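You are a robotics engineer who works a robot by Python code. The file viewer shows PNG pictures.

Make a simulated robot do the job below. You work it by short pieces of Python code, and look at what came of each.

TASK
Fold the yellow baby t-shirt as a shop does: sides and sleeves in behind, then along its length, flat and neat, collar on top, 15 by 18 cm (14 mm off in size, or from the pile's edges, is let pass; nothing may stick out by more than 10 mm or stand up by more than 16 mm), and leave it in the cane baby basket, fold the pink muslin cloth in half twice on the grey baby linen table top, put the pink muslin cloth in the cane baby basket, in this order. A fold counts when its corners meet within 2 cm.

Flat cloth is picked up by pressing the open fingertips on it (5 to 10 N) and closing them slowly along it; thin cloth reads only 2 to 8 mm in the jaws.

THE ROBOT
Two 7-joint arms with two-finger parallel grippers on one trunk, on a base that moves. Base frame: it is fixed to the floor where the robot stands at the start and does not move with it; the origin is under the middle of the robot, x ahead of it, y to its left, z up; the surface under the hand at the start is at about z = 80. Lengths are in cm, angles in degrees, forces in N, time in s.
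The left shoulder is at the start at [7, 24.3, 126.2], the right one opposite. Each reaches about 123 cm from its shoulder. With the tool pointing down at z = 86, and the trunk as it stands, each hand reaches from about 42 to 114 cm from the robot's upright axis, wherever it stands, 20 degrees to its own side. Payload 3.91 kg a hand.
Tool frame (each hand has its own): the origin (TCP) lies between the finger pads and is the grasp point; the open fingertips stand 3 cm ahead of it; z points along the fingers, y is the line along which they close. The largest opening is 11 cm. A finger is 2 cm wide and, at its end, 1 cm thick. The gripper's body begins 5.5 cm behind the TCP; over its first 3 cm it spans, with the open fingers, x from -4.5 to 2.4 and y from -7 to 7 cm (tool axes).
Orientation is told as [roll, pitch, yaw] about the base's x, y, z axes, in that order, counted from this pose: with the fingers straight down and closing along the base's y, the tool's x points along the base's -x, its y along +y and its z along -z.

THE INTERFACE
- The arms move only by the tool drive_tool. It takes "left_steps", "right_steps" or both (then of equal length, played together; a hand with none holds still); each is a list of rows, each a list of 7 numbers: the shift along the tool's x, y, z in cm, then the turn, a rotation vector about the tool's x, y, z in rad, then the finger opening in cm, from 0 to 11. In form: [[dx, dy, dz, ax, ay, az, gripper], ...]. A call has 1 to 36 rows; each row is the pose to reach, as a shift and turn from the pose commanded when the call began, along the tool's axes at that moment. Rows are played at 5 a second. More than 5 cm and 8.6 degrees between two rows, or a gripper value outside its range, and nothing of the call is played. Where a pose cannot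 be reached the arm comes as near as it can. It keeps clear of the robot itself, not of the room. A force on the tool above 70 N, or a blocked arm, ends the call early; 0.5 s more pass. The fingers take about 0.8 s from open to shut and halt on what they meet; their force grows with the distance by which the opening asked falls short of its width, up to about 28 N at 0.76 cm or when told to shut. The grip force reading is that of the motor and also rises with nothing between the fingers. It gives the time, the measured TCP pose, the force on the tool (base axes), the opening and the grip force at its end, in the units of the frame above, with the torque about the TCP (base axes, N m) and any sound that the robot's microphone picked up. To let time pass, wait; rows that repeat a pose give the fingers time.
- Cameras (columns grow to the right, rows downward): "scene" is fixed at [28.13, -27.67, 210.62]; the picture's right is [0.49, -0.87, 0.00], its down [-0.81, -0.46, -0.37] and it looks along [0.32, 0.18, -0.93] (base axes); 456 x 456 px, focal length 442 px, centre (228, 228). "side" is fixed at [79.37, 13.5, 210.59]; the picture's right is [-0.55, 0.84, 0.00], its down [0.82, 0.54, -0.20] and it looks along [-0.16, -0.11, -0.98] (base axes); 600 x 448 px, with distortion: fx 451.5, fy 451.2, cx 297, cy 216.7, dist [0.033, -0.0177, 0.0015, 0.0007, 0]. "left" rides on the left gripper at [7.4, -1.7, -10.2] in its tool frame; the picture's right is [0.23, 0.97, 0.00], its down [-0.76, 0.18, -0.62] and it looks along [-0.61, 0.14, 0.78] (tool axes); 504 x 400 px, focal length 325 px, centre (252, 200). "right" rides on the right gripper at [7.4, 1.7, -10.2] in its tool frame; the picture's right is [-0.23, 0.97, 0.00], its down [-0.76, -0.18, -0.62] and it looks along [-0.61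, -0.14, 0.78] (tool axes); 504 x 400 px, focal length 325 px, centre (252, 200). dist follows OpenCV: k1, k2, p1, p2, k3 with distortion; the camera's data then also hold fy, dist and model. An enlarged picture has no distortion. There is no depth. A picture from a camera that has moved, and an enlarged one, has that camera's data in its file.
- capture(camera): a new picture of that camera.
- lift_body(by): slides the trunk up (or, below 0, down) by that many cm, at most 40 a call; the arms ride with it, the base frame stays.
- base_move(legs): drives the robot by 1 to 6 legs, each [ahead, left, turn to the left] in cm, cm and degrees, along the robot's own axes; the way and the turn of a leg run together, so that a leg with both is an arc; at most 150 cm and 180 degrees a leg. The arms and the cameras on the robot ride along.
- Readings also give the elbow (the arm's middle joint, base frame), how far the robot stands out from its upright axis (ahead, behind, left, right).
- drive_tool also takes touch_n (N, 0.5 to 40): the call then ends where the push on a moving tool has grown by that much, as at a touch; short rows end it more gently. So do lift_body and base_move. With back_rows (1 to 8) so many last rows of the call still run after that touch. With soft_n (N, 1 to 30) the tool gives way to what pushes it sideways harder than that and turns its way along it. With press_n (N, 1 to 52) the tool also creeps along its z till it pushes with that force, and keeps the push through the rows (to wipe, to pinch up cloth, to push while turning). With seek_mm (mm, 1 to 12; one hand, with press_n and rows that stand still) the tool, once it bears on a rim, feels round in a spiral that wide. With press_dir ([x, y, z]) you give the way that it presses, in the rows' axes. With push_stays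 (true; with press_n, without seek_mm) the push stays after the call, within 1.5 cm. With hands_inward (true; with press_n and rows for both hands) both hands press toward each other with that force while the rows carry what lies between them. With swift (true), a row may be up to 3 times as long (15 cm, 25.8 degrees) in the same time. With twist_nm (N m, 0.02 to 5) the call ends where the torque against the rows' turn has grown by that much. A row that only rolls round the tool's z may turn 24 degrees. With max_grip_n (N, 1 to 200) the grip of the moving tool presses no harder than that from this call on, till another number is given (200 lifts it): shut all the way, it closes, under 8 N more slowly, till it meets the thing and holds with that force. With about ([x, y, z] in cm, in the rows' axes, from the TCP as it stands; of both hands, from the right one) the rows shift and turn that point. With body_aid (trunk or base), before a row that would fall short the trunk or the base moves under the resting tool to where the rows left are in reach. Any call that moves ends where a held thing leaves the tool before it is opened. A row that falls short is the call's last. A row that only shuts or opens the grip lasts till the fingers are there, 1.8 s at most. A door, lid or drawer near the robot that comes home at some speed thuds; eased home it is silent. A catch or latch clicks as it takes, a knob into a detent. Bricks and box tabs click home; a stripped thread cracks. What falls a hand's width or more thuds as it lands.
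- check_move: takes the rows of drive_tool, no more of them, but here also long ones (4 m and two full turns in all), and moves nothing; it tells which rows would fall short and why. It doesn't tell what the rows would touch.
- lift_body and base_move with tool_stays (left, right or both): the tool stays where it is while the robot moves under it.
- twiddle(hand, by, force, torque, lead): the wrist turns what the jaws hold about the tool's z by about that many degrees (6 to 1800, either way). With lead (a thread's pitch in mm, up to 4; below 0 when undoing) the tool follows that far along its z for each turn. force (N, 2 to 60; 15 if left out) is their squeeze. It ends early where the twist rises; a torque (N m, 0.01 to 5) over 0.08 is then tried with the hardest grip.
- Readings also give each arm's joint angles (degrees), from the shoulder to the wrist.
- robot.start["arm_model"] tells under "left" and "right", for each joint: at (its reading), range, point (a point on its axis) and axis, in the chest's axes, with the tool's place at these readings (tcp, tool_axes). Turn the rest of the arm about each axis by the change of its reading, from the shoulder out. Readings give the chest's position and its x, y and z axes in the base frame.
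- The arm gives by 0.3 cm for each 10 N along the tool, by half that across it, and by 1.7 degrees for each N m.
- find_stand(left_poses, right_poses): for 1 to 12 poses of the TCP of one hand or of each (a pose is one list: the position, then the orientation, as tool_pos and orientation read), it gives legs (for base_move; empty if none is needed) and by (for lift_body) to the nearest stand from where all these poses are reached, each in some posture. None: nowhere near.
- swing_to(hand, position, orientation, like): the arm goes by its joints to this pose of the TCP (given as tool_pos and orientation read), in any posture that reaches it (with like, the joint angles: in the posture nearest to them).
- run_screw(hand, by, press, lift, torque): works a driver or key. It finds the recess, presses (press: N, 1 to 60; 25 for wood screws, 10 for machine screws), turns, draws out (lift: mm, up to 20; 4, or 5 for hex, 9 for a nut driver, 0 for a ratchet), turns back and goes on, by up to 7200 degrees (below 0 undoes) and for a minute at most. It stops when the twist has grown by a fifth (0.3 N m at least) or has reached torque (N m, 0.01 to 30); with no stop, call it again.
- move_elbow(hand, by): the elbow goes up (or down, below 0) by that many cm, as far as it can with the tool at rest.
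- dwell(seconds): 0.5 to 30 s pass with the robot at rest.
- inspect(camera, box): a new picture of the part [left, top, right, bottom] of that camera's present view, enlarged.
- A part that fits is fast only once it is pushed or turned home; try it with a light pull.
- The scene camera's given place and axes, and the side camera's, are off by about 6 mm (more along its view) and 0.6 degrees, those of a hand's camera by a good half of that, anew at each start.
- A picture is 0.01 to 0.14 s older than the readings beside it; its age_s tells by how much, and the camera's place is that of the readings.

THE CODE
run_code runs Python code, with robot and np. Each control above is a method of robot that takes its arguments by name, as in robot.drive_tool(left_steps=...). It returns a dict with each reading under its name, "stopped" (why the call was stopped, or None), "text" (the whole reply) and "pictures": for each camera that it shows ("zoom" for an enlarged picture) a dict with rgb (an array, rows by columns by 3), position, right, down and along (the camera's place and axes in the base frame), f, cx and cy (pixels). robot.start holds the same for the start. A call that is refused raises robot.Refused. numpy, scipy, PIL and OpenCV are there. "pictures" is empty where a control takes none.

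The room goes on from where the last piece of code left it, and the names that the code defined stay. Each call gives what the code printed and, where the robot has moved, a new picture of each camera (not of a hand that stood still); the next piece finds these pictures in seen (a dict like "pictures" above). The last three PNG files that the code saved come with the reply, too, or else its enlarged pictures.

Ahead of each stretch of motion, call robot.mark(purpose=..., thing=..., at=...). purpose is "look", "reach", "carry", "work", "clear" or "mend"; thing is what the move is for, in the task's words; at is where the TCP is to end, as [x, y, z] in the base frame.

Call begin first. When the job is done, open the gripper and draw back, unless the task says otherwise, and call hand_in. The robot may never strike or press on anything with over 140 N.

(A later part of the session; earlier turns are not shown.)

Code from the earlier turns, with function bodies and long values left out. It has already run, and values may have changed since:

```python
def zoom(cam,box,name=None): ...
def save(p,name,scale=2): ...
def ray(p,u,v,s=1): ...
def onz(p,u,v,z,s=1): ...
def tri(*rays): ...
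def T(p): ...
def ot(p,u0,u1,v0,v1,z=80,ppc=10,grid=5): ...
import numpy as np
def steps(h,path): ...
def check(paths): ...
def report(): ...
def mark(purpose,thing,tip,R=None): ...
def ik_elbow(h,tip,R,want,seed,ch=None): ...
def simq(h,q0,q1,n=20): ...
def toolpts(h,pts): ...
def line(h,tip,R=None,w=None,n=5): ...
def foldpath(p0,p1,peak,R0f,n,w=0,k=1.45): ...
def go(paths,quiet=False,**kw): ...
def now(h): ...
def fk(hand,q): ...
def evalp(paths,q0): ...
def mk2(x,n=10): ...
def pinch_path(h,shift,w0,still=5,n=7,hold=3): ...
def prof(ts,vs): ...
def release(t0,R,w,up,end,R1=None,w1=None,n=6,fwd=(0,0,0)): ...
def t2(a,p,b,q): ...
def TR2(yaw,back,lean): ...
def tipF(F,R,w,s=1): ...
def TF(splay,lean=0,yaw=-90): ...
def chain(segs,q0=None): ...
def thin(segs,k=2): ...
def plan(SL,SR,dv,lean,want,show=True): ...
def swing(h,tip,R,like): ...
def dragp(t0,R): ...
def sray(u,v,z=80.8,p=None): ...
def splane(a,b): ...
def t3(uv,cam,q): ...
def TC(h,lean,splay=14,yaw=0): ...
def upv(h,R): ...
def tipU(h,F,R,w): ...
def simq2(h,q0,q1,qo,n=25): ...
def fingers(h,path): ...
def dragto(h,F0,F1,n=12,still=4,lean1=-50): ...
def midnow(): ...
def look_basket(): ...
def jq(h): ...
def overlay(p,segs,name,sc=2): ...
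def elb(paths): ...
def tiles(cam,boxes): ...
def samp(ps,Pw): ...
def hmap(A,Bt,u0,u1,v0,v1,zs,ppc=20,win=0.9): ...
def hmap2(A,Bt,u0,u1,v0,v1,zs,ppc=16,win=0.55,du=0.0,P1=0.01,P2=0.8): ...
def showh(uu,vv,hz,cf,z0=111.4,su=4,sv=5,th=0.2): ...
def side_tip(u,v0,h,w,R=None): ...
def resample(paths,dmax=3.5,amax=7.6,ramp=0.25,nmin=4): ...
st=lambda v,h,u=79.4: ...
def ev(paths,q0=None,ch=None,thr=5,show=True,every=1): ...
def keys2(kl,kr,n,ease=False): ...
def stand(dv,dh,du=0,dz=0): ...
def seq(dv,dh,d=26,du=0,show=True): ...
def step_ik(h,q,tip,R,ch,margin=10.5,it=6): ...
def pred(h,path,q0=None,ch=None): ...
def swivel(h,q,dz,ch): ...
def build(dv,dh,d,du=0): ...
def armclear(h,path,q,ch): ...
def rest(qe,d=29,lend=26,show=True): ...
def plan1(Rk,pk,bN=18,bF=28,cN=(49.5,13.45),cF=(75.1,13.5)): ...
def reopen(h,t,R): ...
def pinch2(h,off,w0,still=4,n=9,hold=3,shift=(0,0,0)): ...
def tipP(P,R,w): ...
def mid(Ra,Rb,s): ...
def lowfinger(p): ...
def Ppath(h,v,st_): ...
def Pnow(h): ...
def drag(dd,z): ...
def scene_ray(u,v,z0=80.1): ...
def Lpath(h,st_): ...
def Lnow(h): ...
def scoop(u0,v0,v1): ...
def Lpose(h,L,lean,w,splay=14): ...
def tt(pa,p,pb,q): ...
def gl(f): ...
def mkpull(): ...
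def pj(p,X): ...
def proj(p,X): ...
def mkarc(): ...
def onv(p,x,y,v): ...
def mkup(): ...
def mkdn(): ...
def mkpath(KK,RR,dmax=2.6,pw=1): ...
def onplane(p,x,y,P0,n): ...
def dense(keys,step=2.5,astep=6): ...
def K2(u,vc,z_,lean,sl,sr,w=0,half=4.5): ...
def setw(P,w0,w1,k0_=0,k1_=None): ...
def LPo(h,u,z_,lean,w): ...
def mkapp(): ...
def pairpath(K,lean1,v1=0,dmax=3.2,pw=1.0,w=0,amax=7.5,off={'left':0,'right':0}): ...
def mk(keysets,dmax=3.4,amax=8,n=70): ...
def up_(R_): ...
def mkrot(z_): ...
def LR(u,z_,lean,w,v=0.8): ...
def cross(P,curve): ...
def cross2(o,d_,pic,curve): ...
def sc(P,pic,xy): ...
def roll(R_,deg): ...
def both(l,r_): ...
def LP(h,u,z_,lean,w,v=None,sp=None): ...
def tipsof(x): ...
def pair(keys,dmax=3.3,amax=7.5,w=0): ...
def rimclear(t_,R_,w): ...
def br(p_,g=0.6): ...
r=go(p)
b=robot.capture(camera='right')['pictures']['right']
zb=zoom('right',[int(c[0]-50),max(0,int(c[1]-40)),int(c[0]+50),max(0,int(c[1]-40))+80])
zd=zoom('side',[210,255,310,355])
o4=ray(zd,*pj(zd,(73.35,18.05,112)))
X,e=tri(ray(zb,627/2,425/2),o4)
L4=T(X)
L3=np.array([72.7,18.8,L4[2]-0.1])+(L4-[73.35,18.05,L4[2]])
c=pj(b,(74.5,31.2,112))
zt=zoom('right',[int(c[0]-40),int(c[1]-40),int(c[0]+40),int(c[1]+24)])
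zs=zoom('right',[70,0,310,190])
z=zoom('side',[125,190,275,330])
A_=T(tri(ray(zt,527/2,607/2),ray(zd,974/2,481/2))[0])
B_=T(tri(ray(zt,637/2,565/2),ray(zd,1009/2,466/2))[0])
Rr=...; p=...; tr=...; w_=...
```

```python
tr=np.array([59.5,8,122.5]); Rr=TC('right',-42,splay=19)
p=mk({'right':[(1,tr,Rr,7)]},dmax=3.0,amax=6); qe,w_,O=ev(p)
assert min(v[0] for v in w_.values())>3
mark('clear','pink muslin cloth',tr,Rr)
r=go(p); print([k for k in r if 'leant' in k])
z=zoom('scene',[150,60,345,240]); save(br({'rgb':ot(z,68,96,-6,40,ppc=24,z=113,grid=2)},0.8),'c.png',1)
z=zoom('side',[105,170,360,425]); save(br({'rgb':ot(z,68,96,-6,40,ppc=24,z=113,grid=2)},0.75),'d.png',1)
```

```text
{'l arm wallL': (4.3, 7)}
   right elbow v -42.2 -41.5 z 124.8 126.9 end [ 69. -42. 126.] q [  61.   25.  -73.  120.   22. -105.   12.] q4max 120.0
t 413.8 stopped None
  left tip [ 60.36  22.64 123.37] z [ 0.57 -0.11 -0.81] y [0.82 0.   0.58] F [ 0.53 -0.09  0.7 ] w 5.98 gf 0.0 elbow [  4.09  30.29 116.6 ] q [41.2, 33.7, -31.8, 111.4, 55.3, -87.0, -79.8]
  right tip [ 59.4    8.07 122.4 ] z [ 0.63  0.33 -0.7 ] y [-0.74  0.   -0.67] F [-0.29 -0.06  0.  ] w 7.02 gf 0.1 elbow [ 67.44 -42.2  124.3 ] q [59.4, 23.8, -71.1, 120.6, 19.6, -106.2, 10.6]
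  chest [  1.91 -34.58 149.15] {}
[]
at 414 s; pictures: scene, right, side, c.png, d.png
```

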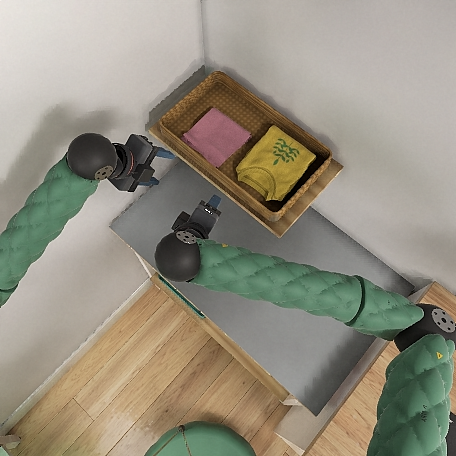

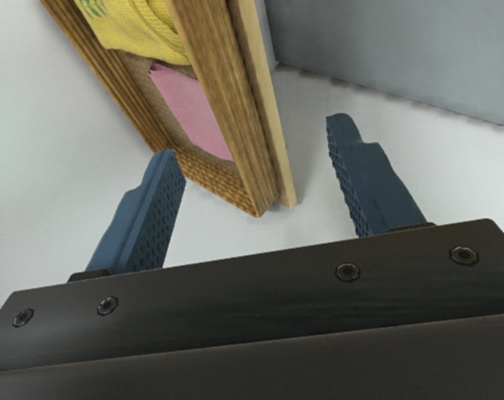

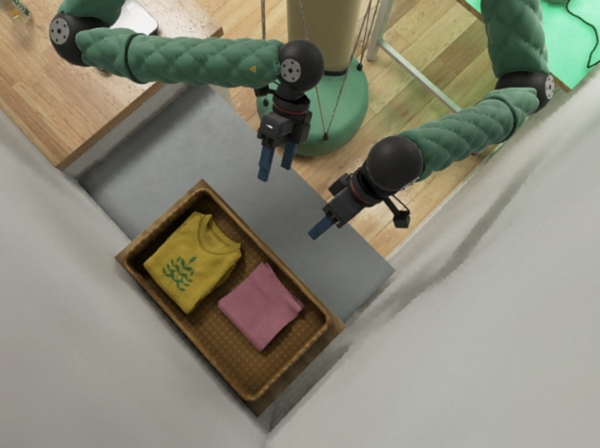

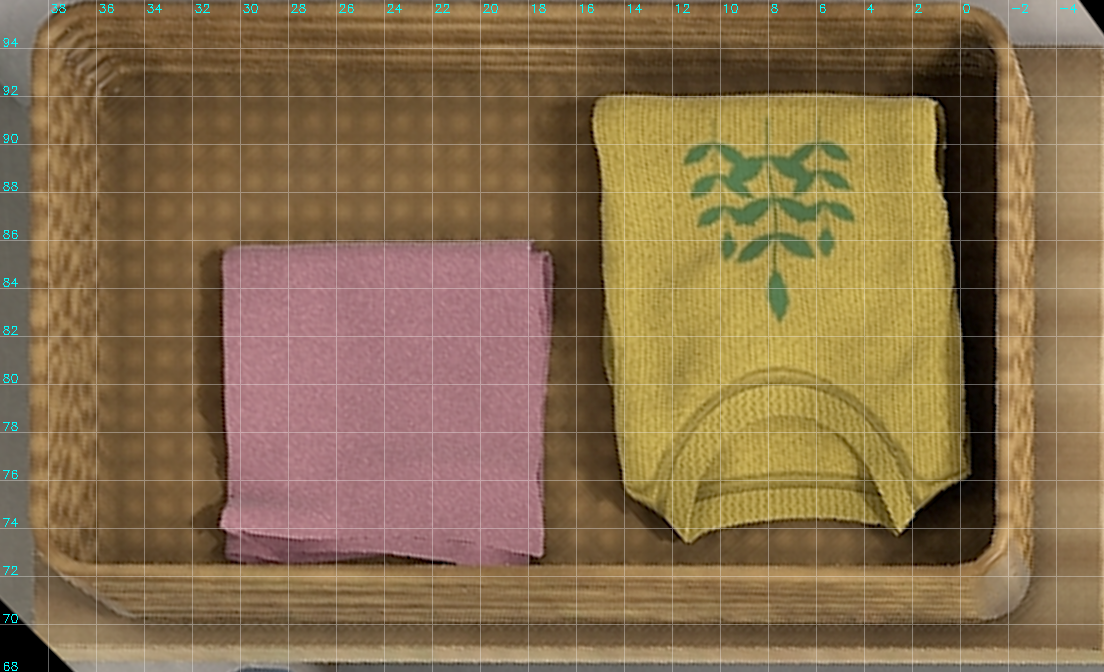

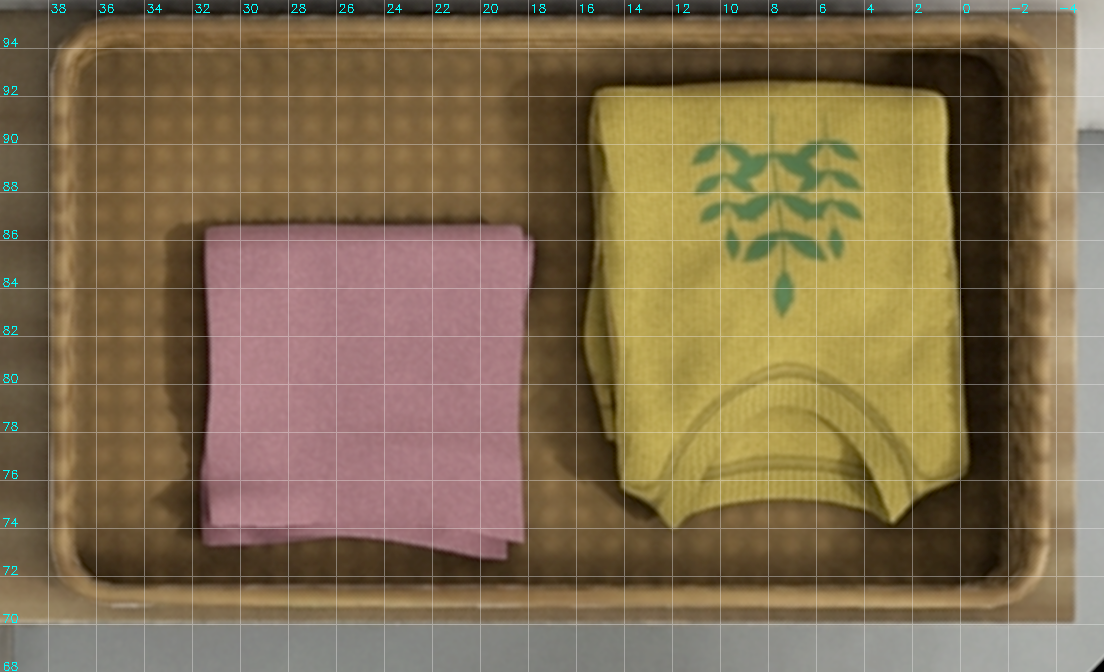

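Request:
hand_in()

```text
Handed in.
```

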